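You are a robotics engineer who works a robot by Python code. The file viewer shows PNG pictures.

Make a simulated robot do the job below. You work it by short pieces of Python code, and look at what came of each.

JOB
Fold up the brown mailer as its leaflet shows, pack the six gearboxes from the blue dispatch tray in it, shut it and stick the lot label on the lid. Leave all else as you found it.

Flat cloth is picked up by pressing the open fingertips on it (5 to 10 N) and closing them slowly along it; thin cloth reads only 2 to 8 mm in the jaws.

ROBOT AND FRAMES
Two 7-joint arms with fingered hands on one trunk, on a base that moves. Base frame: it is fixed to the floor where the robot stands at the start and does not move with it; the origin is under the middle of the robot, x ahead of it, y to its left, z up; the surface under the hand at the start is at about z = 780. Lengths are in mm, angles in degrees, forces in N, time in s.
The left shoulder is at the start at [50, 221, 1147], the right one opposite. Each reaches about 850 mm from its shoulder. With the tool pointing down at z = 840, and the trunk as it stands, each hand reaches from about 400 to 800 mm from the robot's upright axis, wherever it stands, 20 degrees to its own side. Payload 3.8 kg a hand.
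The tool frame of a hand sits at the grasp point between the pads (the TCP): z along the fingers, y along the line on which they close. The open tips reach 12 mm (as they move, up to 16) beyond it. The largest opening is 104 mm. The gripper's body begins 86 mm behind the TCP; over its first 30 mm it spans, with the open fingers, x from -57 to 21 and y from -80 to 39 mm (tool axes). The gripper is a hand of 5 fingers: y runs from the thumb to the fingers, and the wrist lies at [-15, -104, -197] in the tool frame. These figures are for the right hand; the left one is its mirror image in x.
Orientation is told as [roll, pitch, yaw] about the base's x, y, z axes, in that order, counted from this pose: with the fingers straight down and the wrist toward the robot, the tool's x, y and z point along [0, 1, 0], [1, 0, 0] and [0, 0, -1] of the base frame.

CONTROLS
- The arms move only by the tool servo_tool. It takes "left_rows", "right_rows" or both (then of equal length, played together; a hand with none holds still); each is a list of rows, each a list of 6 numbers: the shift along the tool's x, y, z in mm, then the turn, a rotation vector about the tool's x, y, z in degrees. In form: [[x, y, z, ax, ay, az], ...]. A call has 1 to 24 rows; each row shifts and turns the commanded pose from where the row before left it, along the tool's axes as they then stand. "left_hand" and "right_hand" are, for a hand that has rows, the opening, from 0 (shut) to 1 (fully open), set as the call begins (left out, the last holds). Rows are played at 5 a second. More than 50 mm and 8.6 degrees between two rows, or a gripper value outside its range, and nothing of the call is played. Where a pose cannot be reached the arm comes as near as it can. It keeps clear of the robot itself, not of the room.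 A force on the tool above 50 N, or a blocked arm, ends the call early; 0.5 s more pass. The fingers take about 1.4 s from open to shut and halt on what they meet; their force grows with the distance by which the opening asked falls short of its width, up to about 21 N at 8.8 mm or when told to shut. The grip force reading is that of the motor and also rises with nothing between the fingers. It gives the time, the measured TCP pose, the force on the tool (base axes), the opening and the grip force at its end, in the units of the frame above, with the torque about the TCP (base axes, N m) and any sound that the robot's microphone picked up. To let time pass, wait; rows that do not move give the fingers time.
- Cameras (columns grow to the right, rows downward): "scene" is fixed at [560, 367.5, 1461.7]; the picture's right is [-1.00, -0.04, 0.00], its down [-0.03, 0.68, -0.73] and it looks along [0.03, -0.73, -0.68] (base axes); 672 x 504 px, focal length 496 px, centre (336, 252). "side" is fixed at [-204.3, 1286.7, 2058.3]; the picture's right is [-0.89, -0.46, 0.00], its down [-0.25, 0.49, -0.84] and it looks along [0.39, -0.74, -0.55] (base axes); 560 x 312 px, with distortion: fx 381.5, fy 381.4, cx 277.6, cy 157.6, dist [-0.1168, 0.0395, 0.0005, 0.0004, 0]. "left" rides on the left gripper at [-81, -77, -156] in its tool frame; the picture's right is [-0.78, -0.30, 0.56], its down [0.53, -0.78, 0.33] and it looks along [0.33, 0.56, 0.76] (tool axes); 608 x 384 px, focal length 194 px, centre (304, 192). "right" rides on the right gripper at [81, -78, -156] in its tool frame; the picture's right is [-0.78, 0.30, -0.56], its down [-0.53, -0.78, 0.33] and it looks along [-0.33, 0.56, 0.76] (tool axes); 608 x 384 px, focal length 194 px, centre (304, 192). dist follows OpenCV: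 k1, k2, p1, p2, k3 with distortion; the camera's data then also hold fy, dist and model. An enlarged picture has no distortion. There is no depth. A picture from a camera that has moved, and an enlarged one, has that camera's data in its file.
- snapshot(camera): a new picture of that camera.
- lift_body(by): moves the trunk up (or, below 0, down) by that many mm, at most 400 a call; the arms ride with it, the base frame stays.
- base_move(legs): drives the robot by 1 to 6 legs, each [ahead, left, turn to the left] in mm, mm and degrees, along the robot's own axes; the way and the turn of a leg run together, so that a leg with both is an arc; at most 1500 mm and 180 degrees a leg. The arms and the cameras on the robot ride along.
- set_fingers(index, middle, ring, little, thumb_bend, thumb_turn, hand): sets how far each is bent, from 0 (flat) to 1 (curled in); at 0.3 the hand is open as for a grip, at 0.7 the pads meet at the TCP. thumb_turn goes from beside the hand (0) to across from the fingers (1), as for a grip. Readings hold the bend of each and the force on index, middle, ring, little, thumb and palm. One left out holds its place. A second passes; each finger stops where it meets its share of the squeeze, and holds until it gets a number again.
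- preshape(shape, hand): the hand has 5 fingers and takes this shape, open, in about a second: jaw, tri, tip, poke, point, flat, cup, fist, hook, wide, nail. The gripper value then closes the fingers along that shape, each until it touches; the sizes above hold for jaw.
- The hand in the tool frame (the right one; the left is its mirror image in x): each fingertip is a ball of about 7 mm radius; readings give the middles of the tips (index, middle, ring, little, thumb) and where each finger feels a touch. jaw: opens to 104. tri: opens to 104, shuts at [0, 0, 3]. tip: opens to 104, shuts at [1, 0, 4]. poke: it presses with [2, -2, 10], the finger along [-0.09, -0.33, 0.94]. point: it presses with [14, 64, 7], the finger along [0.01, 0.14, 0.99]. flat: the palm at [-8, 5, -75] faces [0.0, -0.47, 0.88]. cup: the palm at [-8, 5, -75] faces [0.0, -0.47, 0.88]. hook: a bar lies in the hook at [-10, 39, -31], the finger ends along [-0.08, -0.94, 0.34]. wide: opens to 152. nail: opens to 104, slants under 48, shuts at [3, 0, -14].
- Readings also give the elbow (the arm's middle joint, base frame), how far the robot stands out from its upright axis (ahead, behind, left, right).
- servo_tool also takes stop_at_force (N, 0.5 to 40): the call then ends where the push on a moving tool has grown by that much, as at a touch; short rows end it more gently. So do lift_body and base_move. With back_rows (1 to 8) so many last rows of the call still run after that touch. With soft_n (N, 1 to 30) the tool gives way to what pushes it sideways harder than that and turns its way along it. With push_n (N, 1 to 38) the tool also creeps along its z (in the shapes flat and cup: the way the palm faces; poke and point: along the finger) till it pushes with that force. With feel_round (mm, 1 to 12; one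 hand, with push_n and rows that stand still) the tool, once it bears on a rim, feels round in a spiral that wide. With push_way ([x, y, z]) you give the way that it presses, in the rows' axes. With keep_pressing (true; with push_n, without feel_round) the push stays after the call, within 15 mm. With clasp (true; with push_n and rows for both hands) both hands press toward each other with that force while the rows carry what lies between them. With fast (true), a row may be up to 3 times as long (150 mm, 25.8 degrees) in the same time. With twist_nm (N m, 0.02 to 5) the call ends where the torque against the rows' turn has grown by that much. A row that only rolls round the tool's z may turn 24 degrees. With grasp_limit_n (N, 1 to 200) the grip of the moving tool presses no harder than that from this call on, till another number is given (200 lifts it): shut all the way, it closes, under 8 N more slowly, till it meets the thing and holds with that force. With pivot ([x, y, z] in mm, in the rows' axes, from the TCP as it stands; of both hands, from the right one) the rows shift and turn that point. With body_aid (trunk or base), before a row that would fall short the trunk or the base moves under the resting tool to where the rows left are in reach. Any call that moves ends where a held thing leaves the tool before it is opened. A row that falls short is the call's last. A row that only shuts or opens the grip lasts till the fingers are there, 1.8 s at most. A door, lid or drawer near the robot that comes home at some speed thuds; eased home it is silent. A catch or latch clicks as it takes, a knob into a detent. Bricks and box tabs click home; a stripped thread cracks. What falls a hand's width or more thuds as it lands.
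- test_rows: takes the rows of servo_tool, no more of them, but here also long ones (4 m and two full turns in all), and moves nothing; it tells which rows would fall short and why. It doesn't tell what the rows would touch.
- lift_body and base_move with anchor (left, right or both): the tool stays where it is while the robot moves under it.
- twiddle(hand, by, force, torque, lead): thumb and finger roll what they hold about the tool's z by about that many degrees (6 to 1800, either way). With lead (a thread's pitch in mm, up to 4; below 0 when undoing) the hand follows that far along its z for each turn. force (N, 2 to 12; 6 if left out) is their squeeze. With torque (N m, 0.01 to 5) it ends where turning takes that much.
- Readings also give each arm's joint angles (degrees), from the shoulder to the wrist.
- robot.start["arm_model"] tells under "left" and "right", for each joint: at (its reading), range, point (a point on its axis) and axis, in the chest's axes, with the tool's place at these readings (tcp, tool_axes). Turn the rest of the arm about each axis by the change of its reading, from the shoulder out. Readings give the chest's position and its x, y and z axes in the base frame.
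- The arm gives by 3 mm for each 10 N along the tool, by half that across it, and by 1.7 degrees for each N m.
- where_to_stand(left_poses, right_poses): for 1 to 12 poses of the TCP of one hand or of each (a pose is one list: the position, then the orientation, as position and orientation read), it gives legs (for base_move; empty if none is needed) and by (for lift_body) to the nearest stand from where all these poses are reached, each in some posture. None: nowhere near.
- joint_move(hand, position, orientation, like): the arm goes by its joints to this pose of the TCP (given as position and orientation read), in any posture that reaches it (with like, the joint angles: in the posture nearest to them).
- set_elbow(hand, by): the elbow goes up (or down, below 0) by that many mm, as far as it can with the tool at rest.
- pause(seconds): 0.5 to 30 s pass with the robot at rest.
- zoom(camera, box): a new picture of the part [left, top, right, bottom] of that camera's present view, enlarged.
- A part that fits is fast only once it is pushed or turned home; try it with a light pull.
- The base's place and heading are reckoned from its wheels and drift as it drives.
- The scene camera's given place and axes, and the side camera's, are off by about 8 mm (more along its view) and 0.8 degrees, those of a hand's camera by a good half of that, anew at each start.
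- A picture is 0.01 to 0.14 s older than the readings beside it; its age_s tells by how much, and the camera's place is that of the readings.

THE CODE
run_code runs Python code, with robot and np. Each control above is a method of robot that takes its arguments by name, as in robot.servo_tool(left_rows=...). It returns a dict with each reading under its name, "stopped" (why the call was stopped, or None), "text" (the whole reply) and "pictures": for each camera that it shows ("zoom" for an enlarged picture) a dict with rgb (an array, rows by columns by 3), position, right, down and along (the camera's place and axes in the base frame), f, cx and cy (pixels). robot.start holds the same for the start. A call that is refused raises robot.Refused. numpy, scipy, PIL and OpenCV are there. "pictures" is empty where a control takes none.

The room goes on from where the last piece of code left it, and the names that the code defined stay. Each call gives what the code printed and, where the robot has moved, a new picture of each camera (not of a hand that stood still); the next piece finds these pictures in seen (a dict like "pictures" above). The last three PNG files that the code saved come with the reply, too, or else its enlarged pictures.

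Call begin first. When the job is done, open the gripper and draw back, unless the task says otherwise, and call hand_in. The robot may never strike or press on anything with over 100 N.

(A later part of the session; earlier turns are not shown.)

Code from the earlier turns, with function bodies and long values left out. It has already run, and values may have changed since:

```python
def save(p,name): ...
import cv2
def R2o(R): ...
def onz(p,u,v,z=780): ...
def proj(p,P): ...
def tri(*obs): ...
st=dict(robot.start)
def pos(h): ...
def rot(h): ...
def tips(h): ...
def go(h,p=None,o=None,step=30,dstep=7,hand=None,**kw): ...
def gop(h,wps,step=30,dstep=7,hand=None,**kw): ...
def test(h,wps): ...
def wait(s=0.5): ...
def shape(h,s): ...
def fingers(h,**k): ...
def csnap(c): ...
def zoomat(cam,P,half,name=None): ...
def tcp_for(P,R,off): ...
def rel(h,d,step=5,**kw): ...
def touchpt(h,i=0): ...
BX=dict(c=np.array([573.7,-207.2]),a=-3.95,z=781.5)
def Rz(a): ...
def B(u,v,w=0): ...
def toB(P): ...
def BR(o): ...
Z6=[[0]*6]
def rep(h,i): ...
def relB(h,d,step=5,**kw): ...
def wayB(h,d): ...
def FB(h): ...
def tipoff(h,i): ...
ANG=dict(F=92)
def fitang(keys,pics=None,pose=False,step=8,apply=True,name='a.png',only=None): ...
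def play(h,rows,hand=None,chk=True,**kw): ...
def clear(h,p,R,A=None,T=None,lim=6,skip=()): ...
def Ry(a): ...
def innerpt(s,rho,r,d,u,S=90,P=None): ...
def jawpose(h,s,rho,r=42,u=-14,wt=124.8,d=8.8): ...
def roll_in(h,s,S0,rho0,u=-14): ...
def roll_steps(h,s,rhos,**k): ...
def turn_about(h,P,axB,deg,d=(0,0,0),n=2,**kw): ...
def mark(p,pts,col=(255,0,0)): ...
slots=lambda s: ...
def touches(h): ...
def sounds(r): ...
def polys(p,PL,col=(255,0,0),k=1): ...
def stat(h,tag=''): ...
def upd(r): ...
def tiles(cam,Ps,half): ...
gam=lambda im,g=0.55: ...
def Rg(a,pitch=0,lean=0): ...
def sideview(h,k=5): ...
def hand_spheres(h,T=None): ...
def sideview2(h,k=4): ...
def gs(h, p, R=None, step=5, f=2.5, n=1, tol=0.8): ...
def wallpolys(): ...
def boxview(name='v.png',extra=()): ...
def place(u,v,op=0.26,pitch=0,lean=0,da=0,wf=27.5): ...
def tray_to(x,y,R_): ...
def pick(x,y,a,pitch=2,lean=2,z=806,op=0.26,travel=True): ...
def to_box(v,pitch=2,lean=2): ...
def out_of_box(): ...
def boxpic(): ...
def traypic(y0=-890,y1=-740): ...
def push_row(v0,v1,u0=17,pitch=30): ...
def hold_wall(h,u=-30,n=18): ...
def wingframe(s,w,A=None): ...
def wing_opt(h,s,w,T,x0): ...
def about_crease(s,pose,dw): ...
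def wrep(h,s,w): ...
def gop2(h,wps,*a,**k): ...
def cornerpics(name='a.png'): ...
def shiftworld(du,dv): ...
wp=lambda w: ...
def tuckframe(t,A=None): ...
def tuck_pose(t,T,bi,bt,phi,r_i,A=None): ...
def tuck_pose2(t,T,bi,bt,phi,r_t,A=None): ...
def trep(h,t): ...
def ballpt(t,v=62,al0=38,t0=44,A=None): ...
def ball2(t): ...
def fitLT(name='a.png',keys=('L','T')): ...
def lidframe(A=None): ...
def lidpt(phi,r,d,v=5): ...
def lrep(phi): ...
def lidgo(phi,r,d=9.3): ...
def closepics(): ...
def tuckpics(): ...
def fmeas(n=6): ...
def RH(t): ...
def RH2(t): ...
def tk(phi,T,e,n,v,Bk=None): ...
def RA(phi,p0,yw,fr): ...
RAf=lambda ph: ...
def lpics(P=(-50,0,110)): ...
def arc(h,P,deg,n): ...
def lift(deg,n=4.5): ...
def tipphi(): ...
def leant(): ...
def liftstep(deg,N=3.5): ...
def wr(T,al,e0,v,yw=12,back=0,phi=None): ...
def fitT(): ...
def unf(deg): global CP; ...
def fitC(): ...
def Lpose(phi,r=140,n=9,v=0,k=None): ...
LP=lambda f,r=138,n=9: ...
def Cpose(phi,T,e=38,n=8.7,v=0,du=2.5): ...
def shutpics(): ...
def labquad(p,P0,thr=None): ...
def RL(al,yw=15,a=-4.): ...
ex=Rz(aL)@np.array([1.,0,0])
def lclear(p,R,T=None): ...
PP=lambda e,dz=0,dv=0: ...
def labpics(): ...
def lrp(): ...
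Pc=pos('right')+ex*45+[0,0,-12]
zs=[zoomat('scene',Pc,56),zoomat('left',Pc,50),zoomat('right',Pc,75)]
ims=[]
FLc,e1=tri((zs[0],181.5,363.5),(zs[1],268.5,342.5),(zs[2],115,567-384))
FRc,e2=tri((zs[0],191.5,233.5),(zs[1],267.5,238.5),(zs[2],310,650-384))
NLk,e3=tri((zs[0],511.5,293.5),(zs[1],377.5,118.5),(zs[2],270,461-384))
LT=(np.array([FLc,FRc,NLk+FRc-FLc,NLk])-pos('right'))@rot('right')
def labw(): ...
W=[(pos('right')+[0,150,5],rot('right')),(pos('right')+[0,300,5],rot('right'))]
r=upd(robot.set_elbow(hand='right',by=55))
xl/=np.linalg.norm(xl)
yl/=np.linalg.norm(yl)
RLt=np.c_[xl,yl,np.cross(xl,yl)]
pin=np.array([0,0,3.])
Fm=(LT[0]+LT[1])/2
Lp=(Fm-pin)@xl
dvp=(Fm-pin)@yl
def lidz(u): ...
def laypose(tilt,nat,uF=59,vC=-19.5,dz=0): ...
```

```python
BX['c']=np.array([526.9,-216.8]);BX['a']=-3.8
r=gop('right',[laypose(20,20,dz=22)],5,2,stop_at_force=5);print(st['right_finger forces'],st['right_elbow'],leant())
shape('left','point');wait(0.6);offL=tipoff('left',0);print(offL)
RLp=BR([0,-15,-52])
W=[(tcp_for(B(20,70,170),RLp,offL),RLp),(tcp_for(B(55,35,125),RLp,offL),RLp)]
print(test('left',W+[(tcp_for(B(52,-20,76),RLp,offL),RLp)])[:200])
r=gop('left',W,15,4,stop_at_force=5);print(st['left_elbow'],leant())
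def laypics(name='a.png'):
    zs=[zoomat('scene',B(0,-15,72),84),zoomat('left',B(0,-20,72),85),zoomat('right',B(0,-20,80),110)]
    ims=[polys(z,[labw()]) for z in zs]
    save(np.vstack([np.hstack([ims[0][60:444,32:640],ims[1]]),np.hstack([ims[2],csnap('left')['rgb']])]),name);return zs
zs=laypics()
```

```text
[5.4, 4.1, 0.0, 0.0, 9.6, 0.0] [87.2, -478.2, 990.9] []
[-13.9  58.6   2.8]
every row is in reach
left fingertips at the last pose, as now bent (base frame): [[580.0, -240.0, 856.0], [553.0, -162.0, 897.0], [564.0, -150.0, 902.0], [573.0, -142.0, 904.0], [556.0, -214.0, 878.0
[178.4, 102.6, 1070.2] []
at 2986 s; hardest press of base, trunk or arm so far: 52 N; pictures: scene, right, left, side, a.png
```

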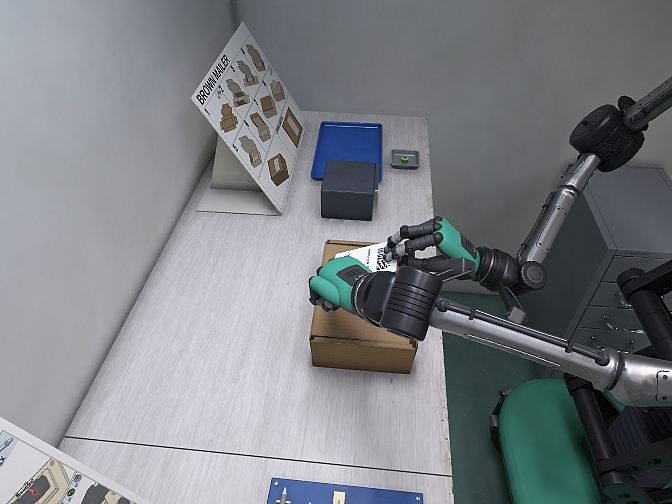

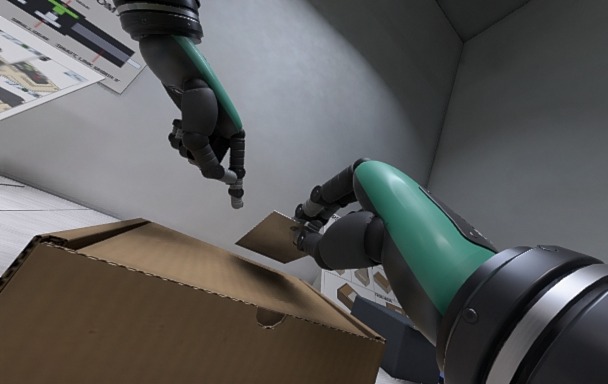

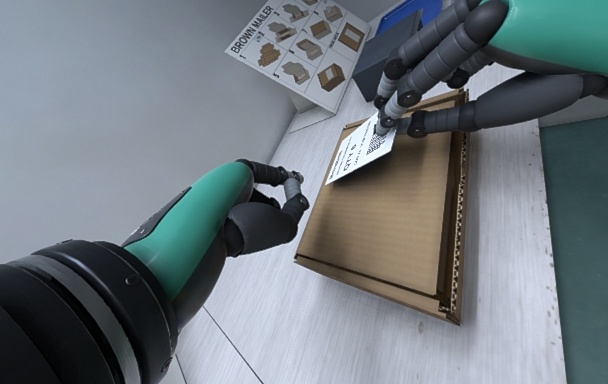

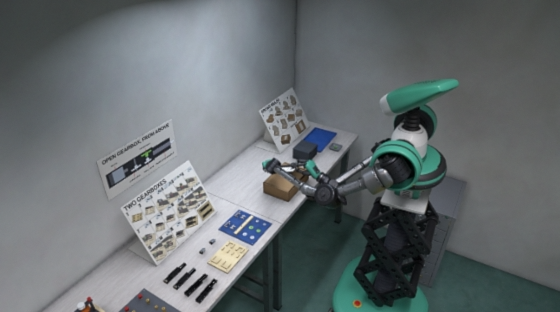

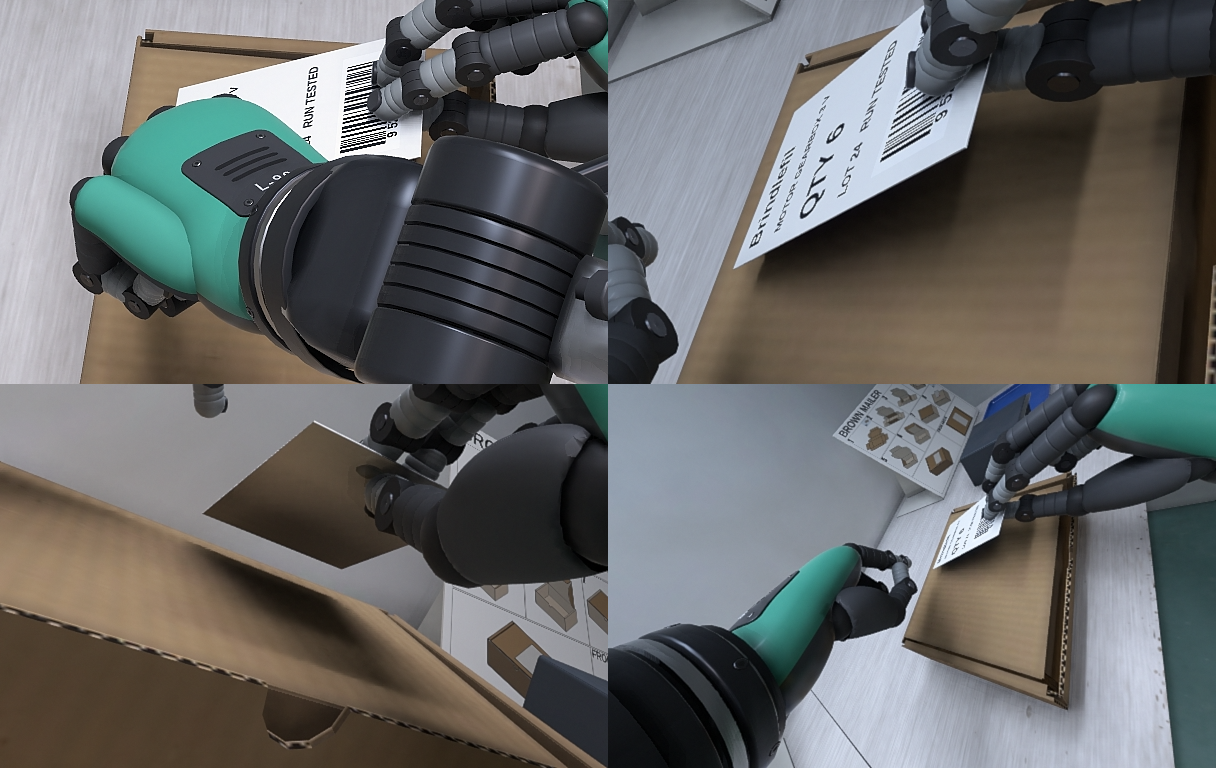

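```python
a,e1=tri((zs[1],126,268),(zs[2],203,129));b,e2=tri((zs[1],187,110),(zs[2],341,185));c,e3=tri((zs[1],359,148),(zs[2],314,37))
b2,e4=tri((zs[1],187,110),(zs[2],341,185),(zs[0],211,148))
print(toB(np.array([a,b,c,b2])).round(1),np.round([e1,e2,e3],1),np.round(e4,1),np.linalg.norm(a-b),np.linalg.norm(a-c));print(toB(labw()).round(1))
def draw(z,PS,col=(255,0,0)):
    im=z['rgb'].copy()
    for P in PS: cv2.polylines(im,[np.round((proj(z,np.array(P))-0.5)*16).astype(np.int32)],True,col,1,cv2.LINE_AA,4)
    return im
lidP=lambda: [B(80.5,105.3,68),B(80.5,-105.3,68),B(-70,-105.3,62.7),B(-70,105.3,62.7)]
spP=lambda s: [B(77.2,s*116.5,69.3),B(77.2,s*107,69.3),B(-77.2,s*107,69.3),B(-77.2,s*116.5,69.3)]
z1=zoomat('left',B(0,0,66),150);z2=zoomat('right',B(-20,0,66),190)
z3=zoomat('left',B(75,100,66),36);z4=zoomat('left',B(-70,100,66),45)
PS=[lidP(),spP(1),spP(-1),labw()]
save(np.vstack([np.hstack([draw(z1,PS),draw(z2,PS)]),np.hstack([draw(z3,PS),draw(z4,PS)])]),'a.png')
```

```text
[[ 57.4  14.2  82.7]
 [ 55.9 -61.3  83.1]
 [-46.1  17.1 129.2]
 [ 57.6 -62.7  82.8]] [[1.  1. ]
 [1.6 1.6]
 [0.4 0.4]] [1.6 2.1 1. ] 75.53798973862062 113.50588937946276
[[ 58.6  16.4  87.7]
 [ 56.  -57.8  88.7]
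 [-51.2 -57.6 128.4]
 [-48.6  16.6 127.4]]
at 2986 s; hardest press of base, trunk or arm so far: 52 N; pictures: a.png
```

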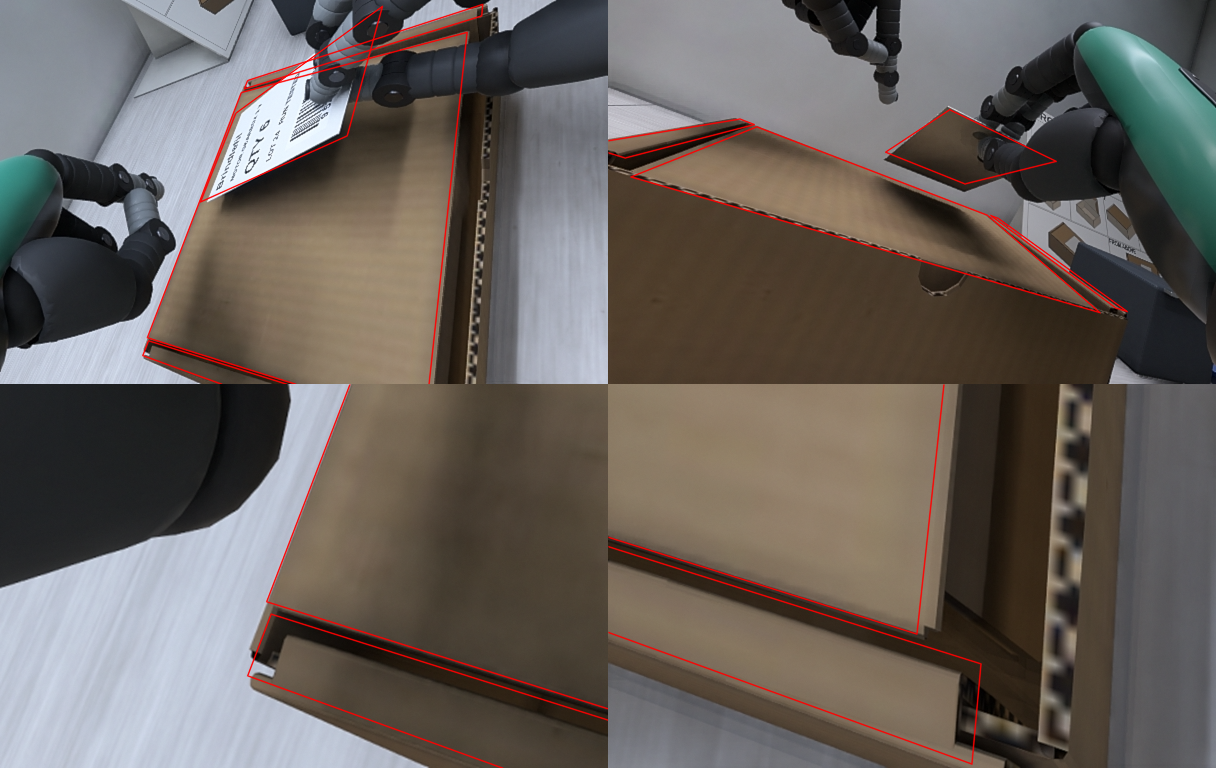

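```python
LT=(np.array([a,b,c+b-a,c])-pos('right'))@rot('right')
xl=(LT[0]+LT[1]-LT[2]-LT[3]);xl/=np.linalg.norm(xl);yl=LT[0]-LT[1];yl-=xl*(yl@xl);yl/=np.linalg.norm(yl);RLt=np.c_[xl,yl,np.cross(xl,yl)]
Fm=(LT[0]+LT[1])/2;Lp=(Fm-pin)@xl;dvp=(Fm-pin)@yl;print(Lp,dvp,(Fm-pin)@RLt[:,2])
def laypose(tilt,nat,uF=59.5,vC=-19.5,dz=0):
    R=Rz(BX['a'])@Ry(nat)@RLt.T
    P=B(uF-Lp*np.cos(np.radians(tilt)),vC-dvp,lidz(uF)+Lp*np.sin(np.radians(tilt))+dz)
    return P-R@pin,R
for t in (11,12,13,14): print(t,clear('right',*laypose(t,27),lim=7))
print(gs('right',*laypose(27,27,dz=7),step=3,f=4,n=3),st['right_finger forces']);print(toB(labw()).round(1))
def laypics(name='a.png'):
    zs=[zoomat('left',B(0,-20,72),85),zoomat('right',B(0,-20,80),110)]
    tg=[B(59.5,18.5,lidz(59.5)),B(59.5,-57.5,lidz(59.5)),B(-54.5,-57.5,lidz(-54.5)),B(-54.5,18.5,lidz(-54.5))]
    save(np.hstack([draw(z,[tg]) for z in zs]),name);return zs
zs=laypics()
```

```text
98.00746140237892 0.3281684734662842 0.4196989799414306
11 thumb/F:2 thumb/L:5 thumb_tip/L:5 thumb/T:6
12 thumb/F:4 thumb/L:7
13 thumb/F:5
14 thumb/F:7
True [4.9, 4.6, 0.0, 0.0, 9.5, 0.0]
[[ 59.6  18.5  74.4]
 [ 59.8 -57.   73.9]
 [-41.1 -57.1 126. ]
 [-41.2  18.4 126.5]]
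at 2988 s; hardest press of base, trunk or arm so far: 52 N; pictures: scene, right, side, a.png
```

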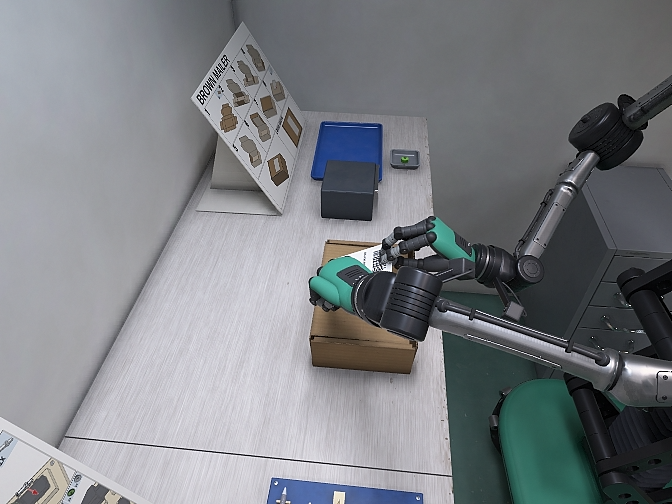

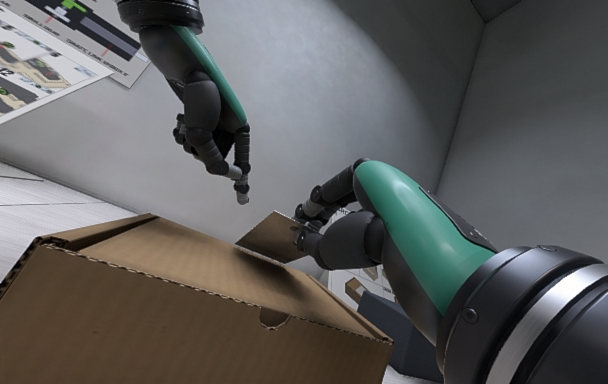

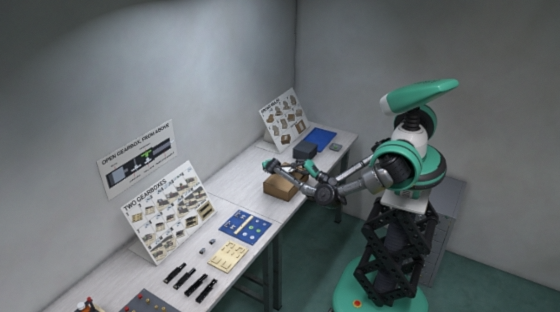

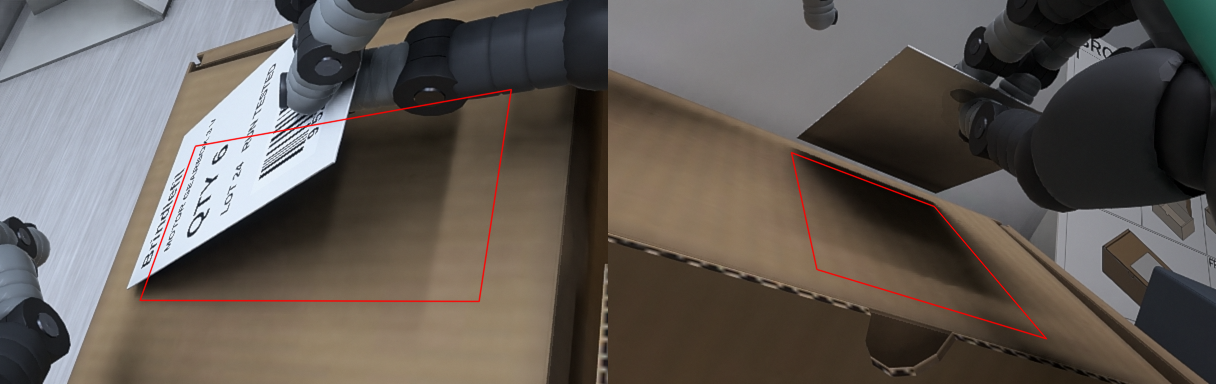

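```python
for t in (27,22,17,13):
    ok=gs('right',*laypose(t,27),step=3,f=4,n=1);print(t,ok,st['right_finger forces'],np.round(FB('right'),1),st['right_elbow'],leant())
    if not ok: break
zs=laypics()
```

```text
27 True [4.7, 4.5, 0.0, 0.0, 9.2, 0.0] [-0.2  0.1  0.1] [88.4, -479.9, 988.8] []
22 True [4.9, 4.5, 0.1, 0.1, 9.1, 0.1] [ 0.4 -0.1 -0.3] [93.3, -478.7, 992.7] []
17 True [4.5, 4.7, 0.0, 0.0, 9.2, 0.1] [0.3 0.2 0.4] [90.6, -473.4, 990.7] []
13 True [4.9, 5.3, 0.0, 0.0, 9.9, 0.1] [-0.7 -0.   0.2] [89.4, -469.8, 989.3] []
at 2995 s; hardest press of base, trunk or arm so far: 52 N; pictures: scene, right, side, a.png
```

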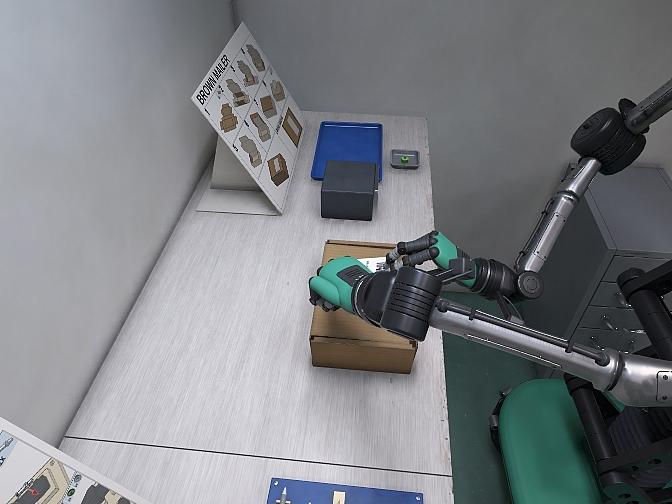

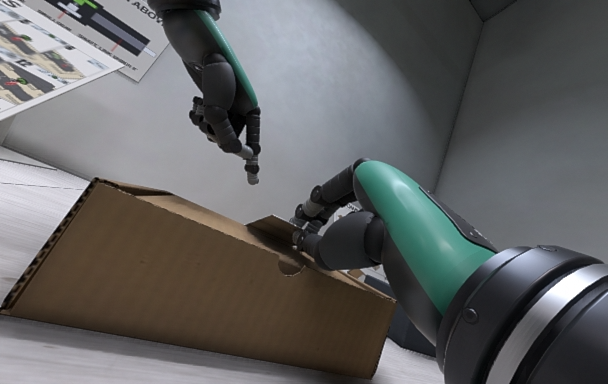

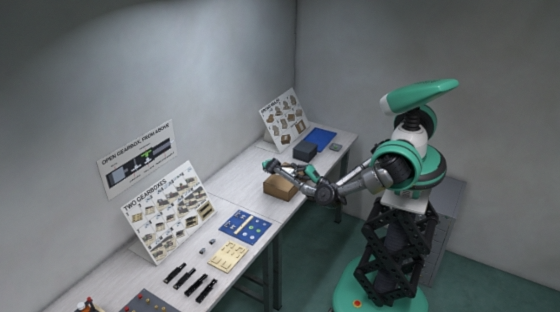

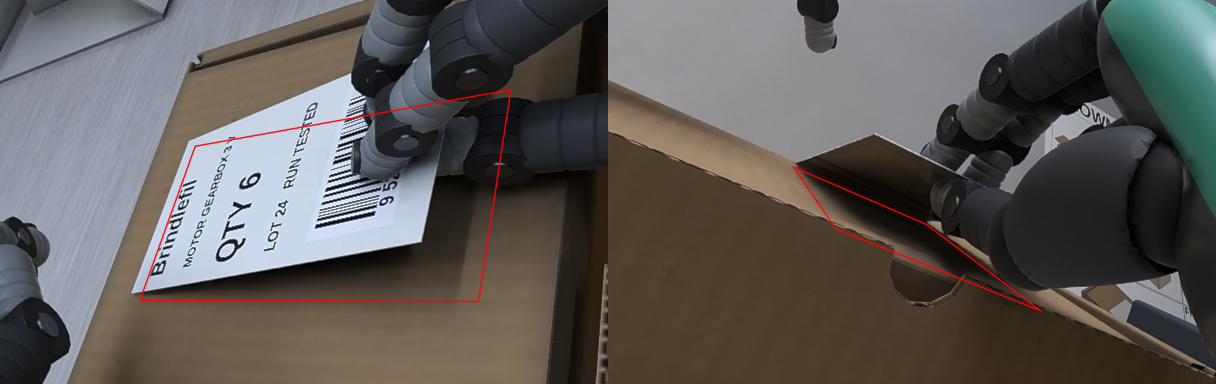

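```python
a,e1=tri((zs[0],133,293),(zs[1],189,162));c,e3=tri((zs[0],421,241),(zs[1],268,134))
print(toB(np.array([a,c])).round(1),e1,e3,np.linalg.norm(a-c),toB(onz(zs[0],189,140,a[2])))
save(np.hstack([zoomat('left',B(55,10,68),32)['rgb'],zoomat('right',B(40,0,70),40)['rgb']]),'a.png')
```

```text
[[ 61.4  17.3  70.2]
 [-48.6  18.2  92.6]] [0.40663585571875505, 0.4066358557188342] [0.28848021096013526, 0.28848021096011434] 112.24342559145938 [ 61.4 -59.   70.2]
at 2995 s; hardest press of base, trunk or arm so far: 52 N; pictures: a.png
```

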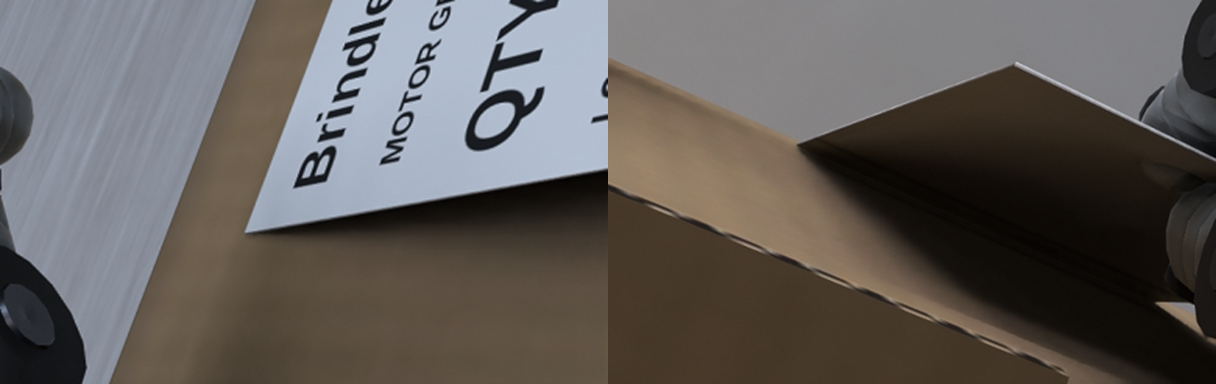

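```python
r=gop('left',[(tcp_for(B(51,-15,105),RLp,offL),RLp)],10,4,stop_at_force=4);print(st['left_elbow'],leant())
print(gs('left',tcp_for(B(51,-20,84),RLp,offL),RLp,step=4,f=2,n=2));rep('left',0)
for i in range(10):
    r=relB('left',[0,0,-1.5],1.5,stop_at_force=3);rep('left',0)
    if st['left_finger forces'][0]>0.8 or r['stopped']: break
r=play('left',Z6*5,push_n=3,push_way=wayB('left',[0,0,-1]),keep_pressing=True);rep('left',0);print(st['right_finger forces'],FB('right'))
zs=laypics()
```

```text
[176.5, 76.4, 1058.5] []
True
l tip [ 51.4 -18.6  83. ] touch None F [-0.   0.1 -0.8] ff [0.1, 0.0, 0.1, 0.0, 0.1, 0.0] 
l tip [ 50.9 -20.4  83.7] touch None F [ 0.7 -0.6  0.2] ff [0.1, 0.0, 0.0, 0.0, 0.1, 0.1] 
l tip [ 51.7 -21.   80.3] touch None F [ 0.4 -0.4 -0.4] ff [0.0, 0.1, 0.1, 0.0, 0.0, 0.0] 
l tip [ 51.  -19.1  79. ] touch None F [-0.1  0.7  0.3] ff [0.0, 0.0, 0.0, 0.0, 0.0, 0.0] 
l tip [ 51.1 -19.2  78.6] touch None F [ 0.  -0.1  0.5] ff [0.2, 0.0, 0.1, 0.0, 0.0, 0.0] 
l tip [ 51.9 -19.6  77. ] touch None F [-0.3 -0.2  0.4] ff [0.0, 0.0, 0.1, 0.0, 0.0, 0.0] 
l tip [ 51.5 -18.9  77.9] touch [ 50.2 -19.2  71.3] F [-0.  -0.9  0.8] ff [1.2, 0.0, 0.1, 0.0, 0.1, 0.0] 
l tip [ 53.8 -21.6  74.8] touch [ 52.9 -21.7  70.9] F [0.6 0.4 3. ] ff [2.4, 0.1, 0.0, 0.0, 0.0, 0.0] 
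[4.3, 4.9, 0.0, 0.0, 9.4, 0.0] [ 0.2 -0.1  0.1]
at 3005 s; hardest press of base, trunk or arm so far: 52 N; pictures: scene, left, side, a.png
```

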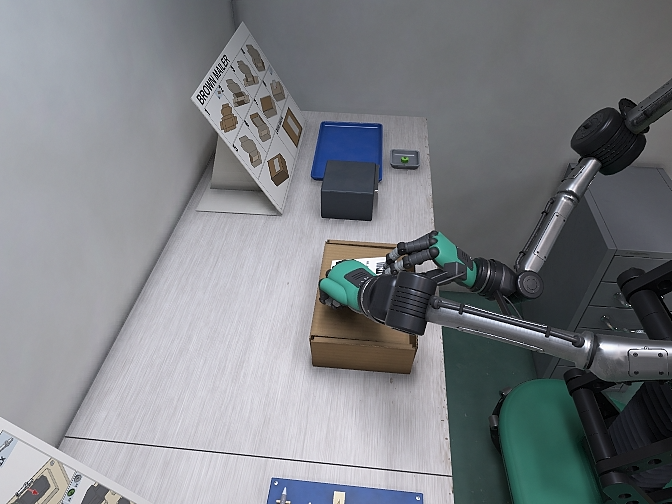

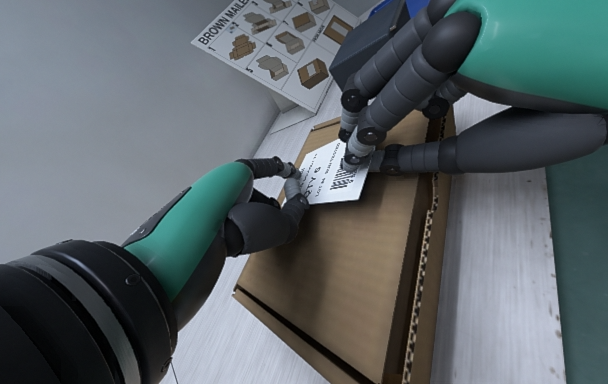

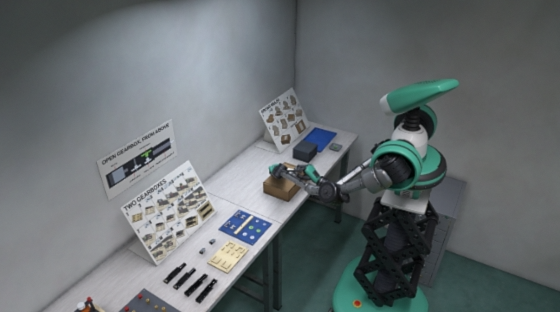

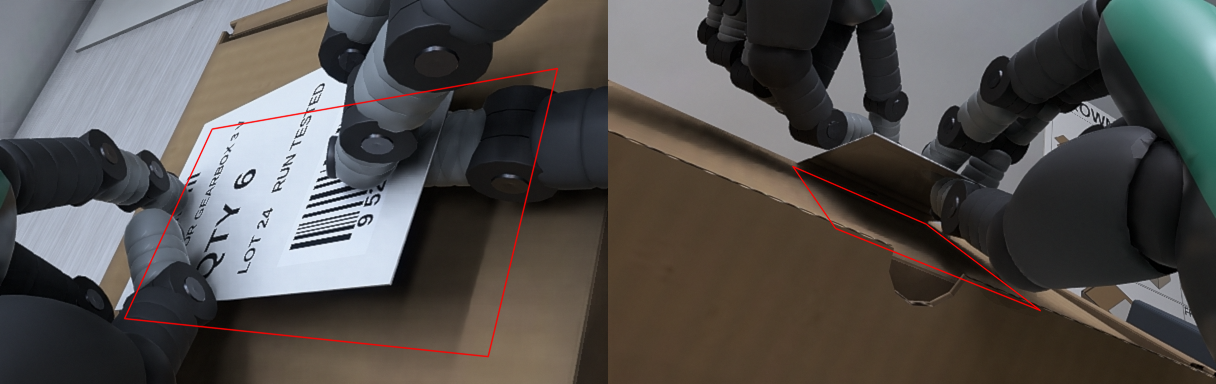

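```python
print(st['right_bend'])
fingers('right',index=0.58,middle=0.58);wait(0.5);print(st['right_finger forces'],toB(tips('right'))[[0,1,4]].round(1).tolist());rep('left',0)
p1=zoomat('left',B(0,-20,72),85)
for d in ([-6,0,-1],[-6,0,-3],[-6,0,-2],[-8,0,0]):
    r=relB('right',d,1,stop_at_force=4);wait(0.5);print(st['right_finger forces'],toB(tips('right'))[4].round(1),st['left_finger forces'][0],r['stopped'])
    if r['stopped']: break
zs=laypics();save(p1['rgb'],'b.png')
```

```text
[0.7, 0.71, 1.0, 1.0, 0.7, 1.0]
[0.0, 0.0, 0.0, 0.1, 0.3, 0.0] [[-25.1, -9.2, 107.8], [-27.5, -26.4, 109.7], [-38.2, -18.7, 82.3]]
l tip [ 52.1 -20.3  76.3] touch [ 51.  -20.9  72. ] F [-0.1 -0.   3.7] ff [3.0, 0.1, 0.0, 0.1, 0.1, 0.1] 
[0.1, 0.0, 0.1, 0.0, 0.3, 0.0] [-42.9 -17.5  81.2] 2.5 None
[0.1, 0.0, 0.0, 0.0, 0.4, 0.1] [-48.5 -17.4  78. ] 2.8 None
[0.0, 0.1, 0.0, 0.0, 0.3, 0.0] [-55.3 -17.6  76.5] 2.6 None
[0.0, 0.0, 0.0, 0.0, 0.0, 0.0] [-64.1 -17.6  78.5] 2.9 None
at 3017 s; hardest press of base, trunk or arm so far: 52 N; pictures: scene, right, side, a.png, b.png
```

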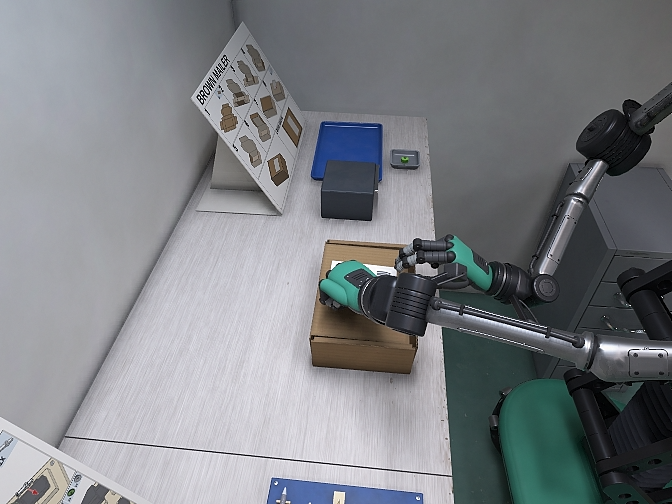

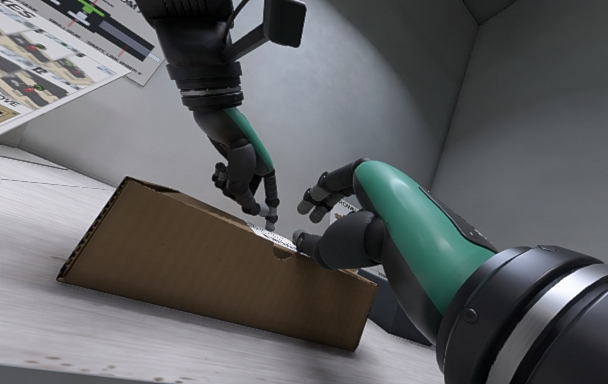

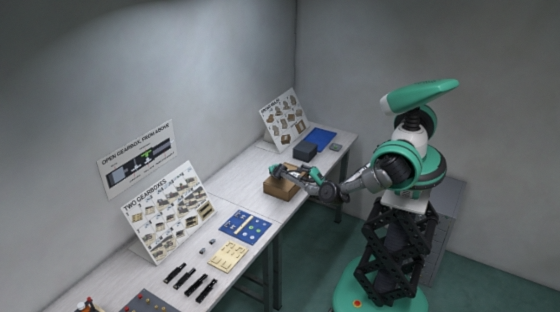

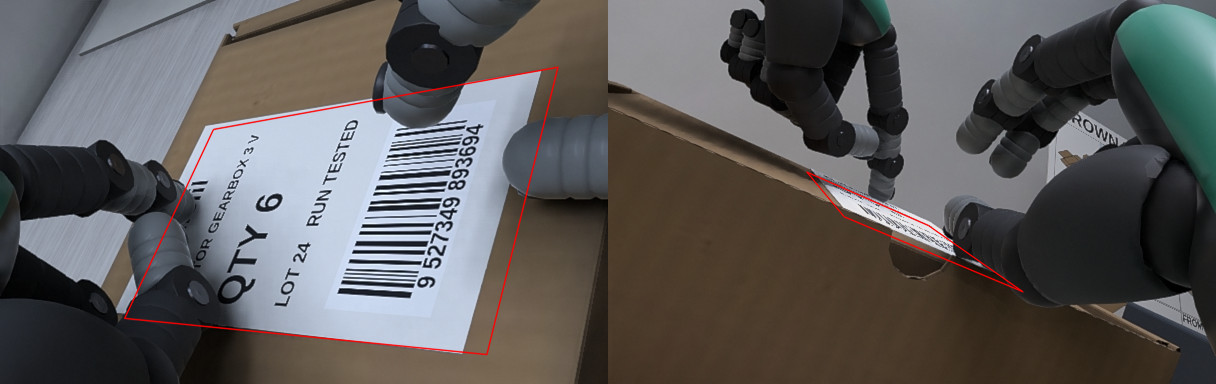

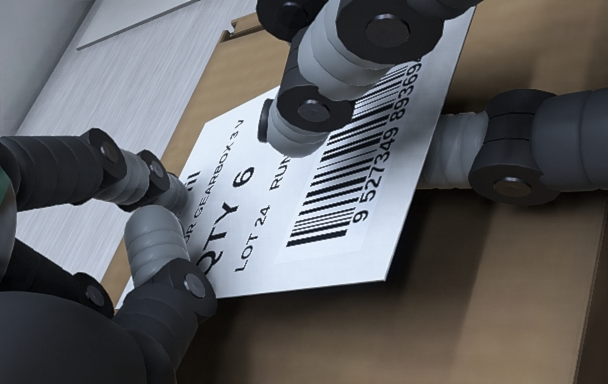

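```python
relB('right',[-25,0,12],5,stop_at_force=4);relB('right',[-30,-50,50],12,stop_at_force=4);print(st['right_elbow'],leant())
play('right',Z6*1,grasp_limit_n=200)
r=play('left',Z6*5,push_n=7,push_way=wayB('left',[0,0,-1]));rep('left',0)
relB('left',[0,0,14],3);rep('left',0)
gop('left',[(tcp_for(B(-20,190,200),RLp,offL),RLp)],20);print(st['left_elbow'],leant())
z=zoomat('scene',B(0,0,66),105);q,o=labquad(z,B(0,-20,66))
def onlid(z,x):
    P=onz(z,*x,846)
    for i in range(3): P=onz(z,*x,780+lidz(toB(P)[0])+0.5)
    return toB(P)
Q=np.array([onlid(z,x) for x in q]);print(Q.round(1),Q.mean(0))
save(draw(z,[lidP(),spP(1),spP(-1)]),'a.png');save(z['rgb'],'b.png')
```

```text
[40.4, -557.5, 1002.3] []
l tip [ 52.4 -21.7  71.3] touch [ 52.4 -22.2  66.5] F [-0.4  1.4  7.6] ff [6.2, 0.0, 0.1, 0.0, 0.0, 0.0] 
l tip [ 54.2 -20.4  82.5] touch None F [-0.  -1.2  0.2] ff [0.1, 0.1, 0.0, 0.0, 0.1, 0.1] 
[105.3, 220.1, 1076.3] []
[[-50.7 -58.9  63.9]
 [-50.   15.9  64. ]
 [ 63.7  15.5  67.9]
 [ 62.8 -59.3  67.9]] [  6.5 -21.7  65.9]
at 3028 s; hardest press of base, trunk or arm so far: 52 N; pictures: scene, right, left, side, a.png, b.png
```

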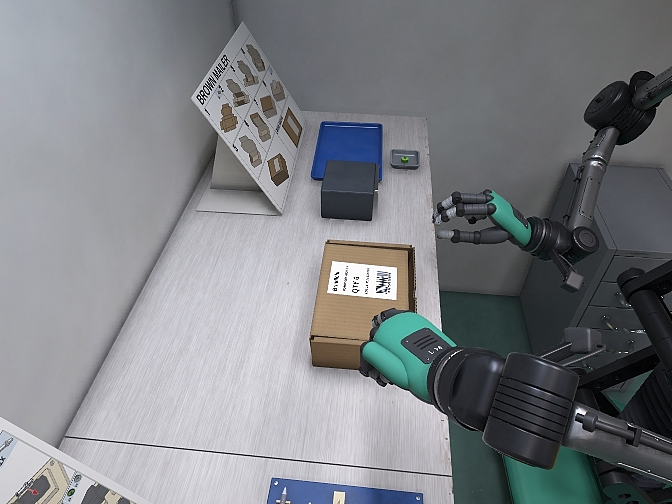

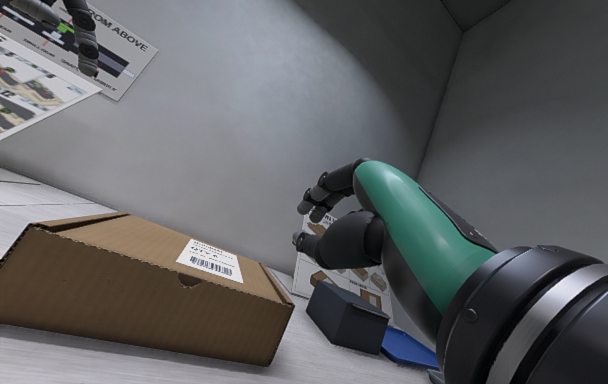

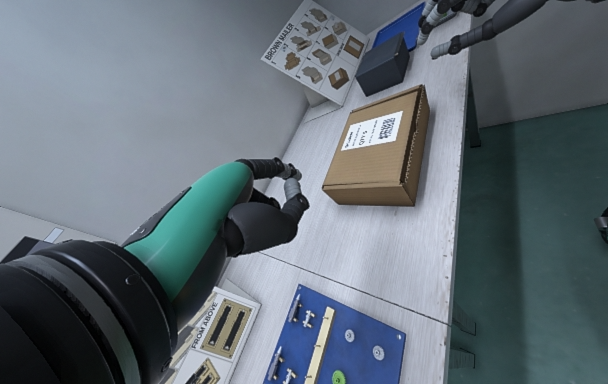

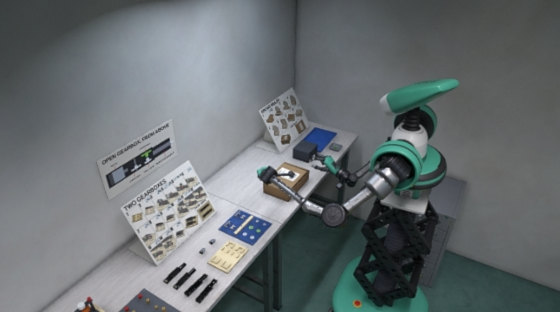

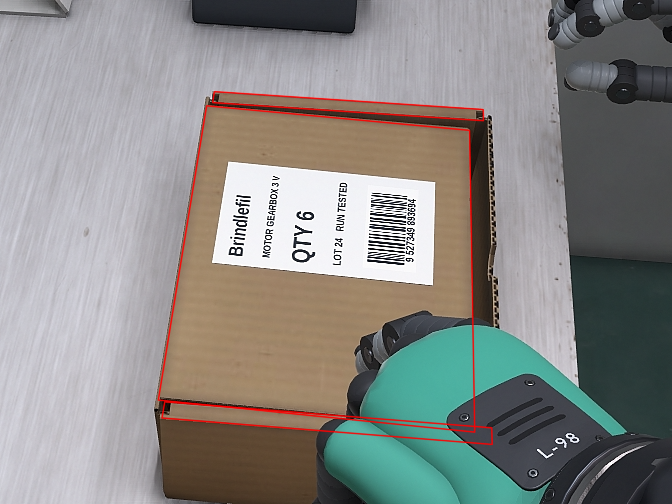

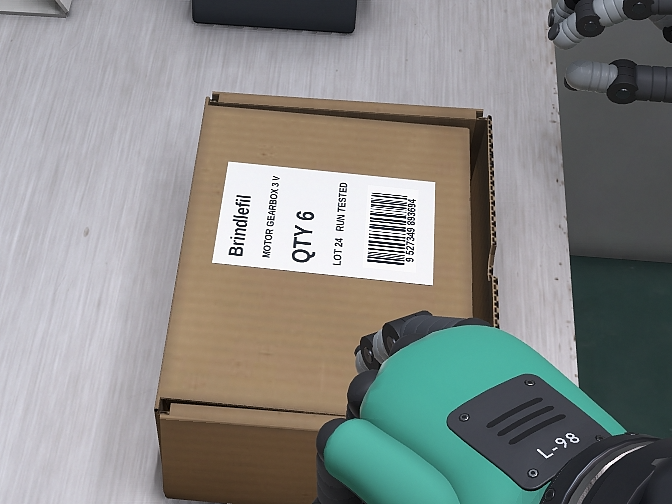

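```python
def dab(u,v,n=8):
    zc=lidz(u)+7
    r=gop2('left',[(tcp_for(B(u,v,zc+9),RLp,offL),RLp)],12,4,stop_at_force=4)
    if r['stopped']: print('stop',u,v);return False
    go('left',tcp_for(B(u,v,zc+3),RLp,offL),RLp,step=3,stop_at_force=3)
    r=play('left',Z6*8,push_n=n,push_way=wayB('left',[0,0,-1]))
    t=touchpt('left',0);print((u,v),None if t is None else toB(t).round(0).tolist(),st['left_finger forces'][0],round(max(st['left_finger forces'][1:]),1),end=' | ')
    ok=not r['stopped'] and not leant()
    relB('left',[0,0,14],7);return ok
gop('left',[(tcp_for(B(6,-10,120),RLp,offL),RLp)],20)
pts=[(6,-22),(-20,-22),(-43,-22),(-43,-50),(-43,7),(32,-22)]
for p_ in pts:
    if not dab(*p_): break
print();print(st['left_elbow'])
save(np.hstack([zoomat('right',B(-20,-20,66),90)['rgb'],zoomat('left',B(-20,-20,66),110)['rgb']]),'a.png')
```

```text
(6, -22) [10.0, -27.0, 66.0] 7.2 0.2 | (-20, -22) [-16.0, -28.0, 66.0] 8.1 0.1 | (-43, -22) [-41.0, -27.0, 63.0] 7.8 0.0 | (-43, -50) [-39.0, -52.0, 64.0] 8.0 0.1 |   gop left err 4.1 None
(-43, 7) [-41.0, 5.0, 64.0] 7.7 0.0 |   gop left err 4.0 None
(32, -22) [34.0, -27.0, 66.0] 6.3 0.1 | 
[160.2, 72.4, 1041.3]
at 3068 s; hardest press of base, trunk or arm so far: 52 N; pictures: scene, left, side, a.png
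```

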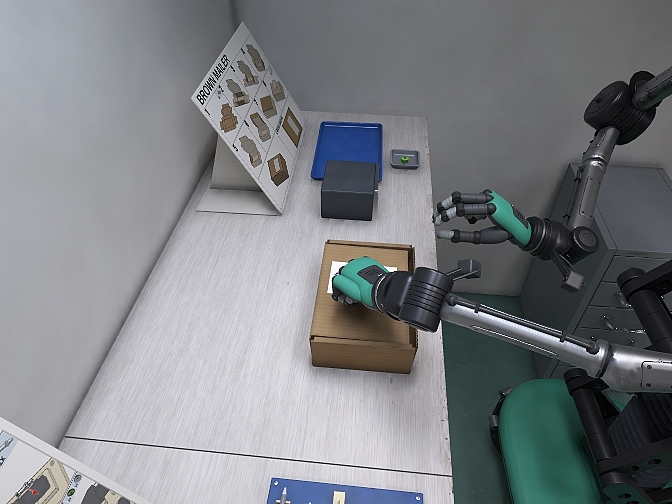

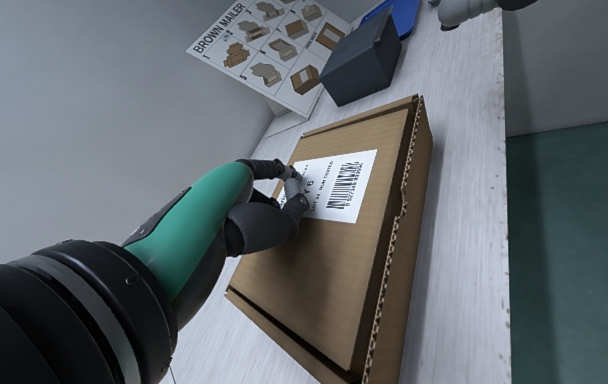

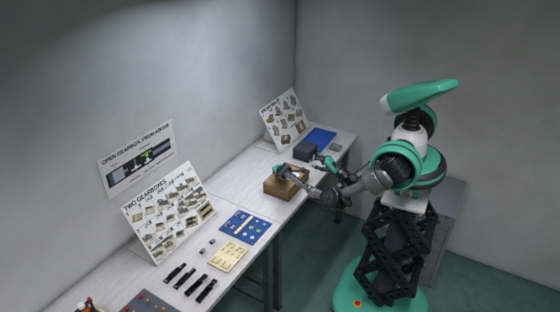

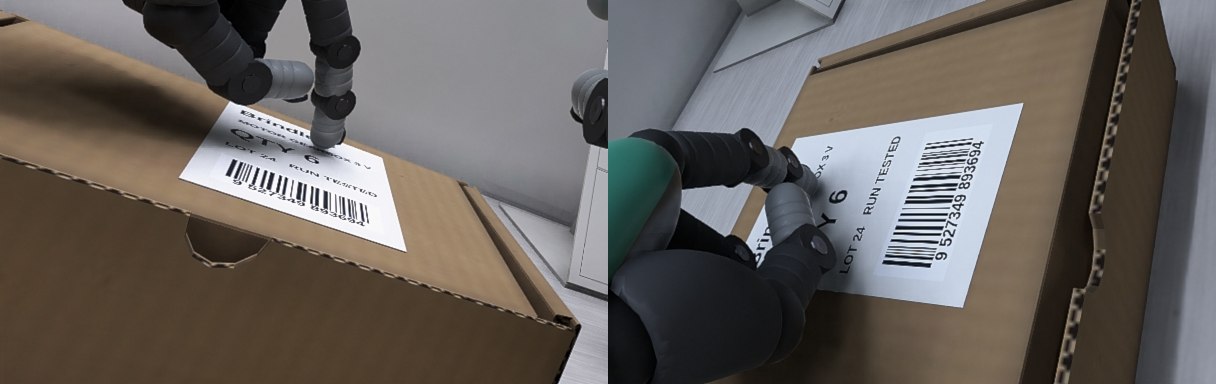

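```python
pts=[(55,-50),(55,-31),(55,-11),(55,7),(32,7),(32,-11),(32,-31),(32,-50),(6,-50),(6,-31),(6,-11),(6,7),(-20,7),(-20,-11),(-20,-31),(-20,-50),(-42,-36),(-42,-9)]
for p_ in pts:
    if not dab(p_[0]-3,p_[1]+4): break
print();print(st['left_elbow'])
gop('left',[(tcp_for(B(-30,40,130),RLp,offL),RLp),(tcp_for(B(-60,200,200),RLp,offL),RLp)],20)
z=zoomat('scene',B(0,0,66),105);q,o=labquad(z,B(0,-20,66))
Q=np.array([onlid(z,x) for x in q]);print(Q.round(1),Q.mean(0))
save(draw(z,[lidP(),spP(1),spP(-1)]),'a.png')
save(np.hstack([zoomat('right',B(-20,0,66),150)['rgb'],zoomat('left',B(-20,0,66),80)['rgb']]),'b.png')
```

```text
(52, -46) [54.0, -50.0, 68.0] 7.1 0.1 |   go left err 4.7 None
(52, -27) [52.0, -29.0, 67.0] 6.8 0.1 | (52, -7) [55.0, -11.0, 67.0] 7.0 0.1 | (52, 11) [55.0, 7.0, 68.0] 7.7 0.1 | (29, 11) [30.0, 5.0, 66.0] 7.6 0.1 | (29, -7) [31.0, -8.0, 67.0] 7.6 0.1 | (29, -27) [31.0, -30.0, 65.0] 7.4 0.1 | (29, -46) [32.0, -51.0, 66.0] 6.8 0.1 | (3, -46) [5.0, -51.0, 67.0] 7.0 0.1 | (3, -27) [7.0, -30.0, 65.0] 6.8 0.1 |   go left err 4.2 None
(3, -7) [4.0, -8.0, 66.0] 6.4 0.0 | (3, 11) [4.0, 7.0, 66.0] 6.7 0.1 | (-23, 11) [-21.0, 7.0, 64.0] 7.1 0.1 | (-23, -7) [-21.0, -11.0, 65.0] 6.7 0.1 | (-23, -27) [-20.0, -31.0, 64.0] 7.3 0.1 | (-23, -46) [-22.0, -50.0, 66.0] 7.2 0.1 | (-45, -32) [-43.0, -35.0, 64.0] 7.3 0.1 | (-45, -5) [-43.0, -9.0, 65.0] 6.7 0.1 | 
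[95.6, 127.1, 1003.9]
[[-50.7 -58.9  63.9]
 [-50.   15.9  64. ]
 [ 63.8  14.8  67.9]
 [ 62.9 -60.1  67.9]] [  6.5 -22.1  65.9]
at 3169 s; hardest press of base, trunk or arm so far: 52 N; pictures: scene, left, side, a.png, b.png
```

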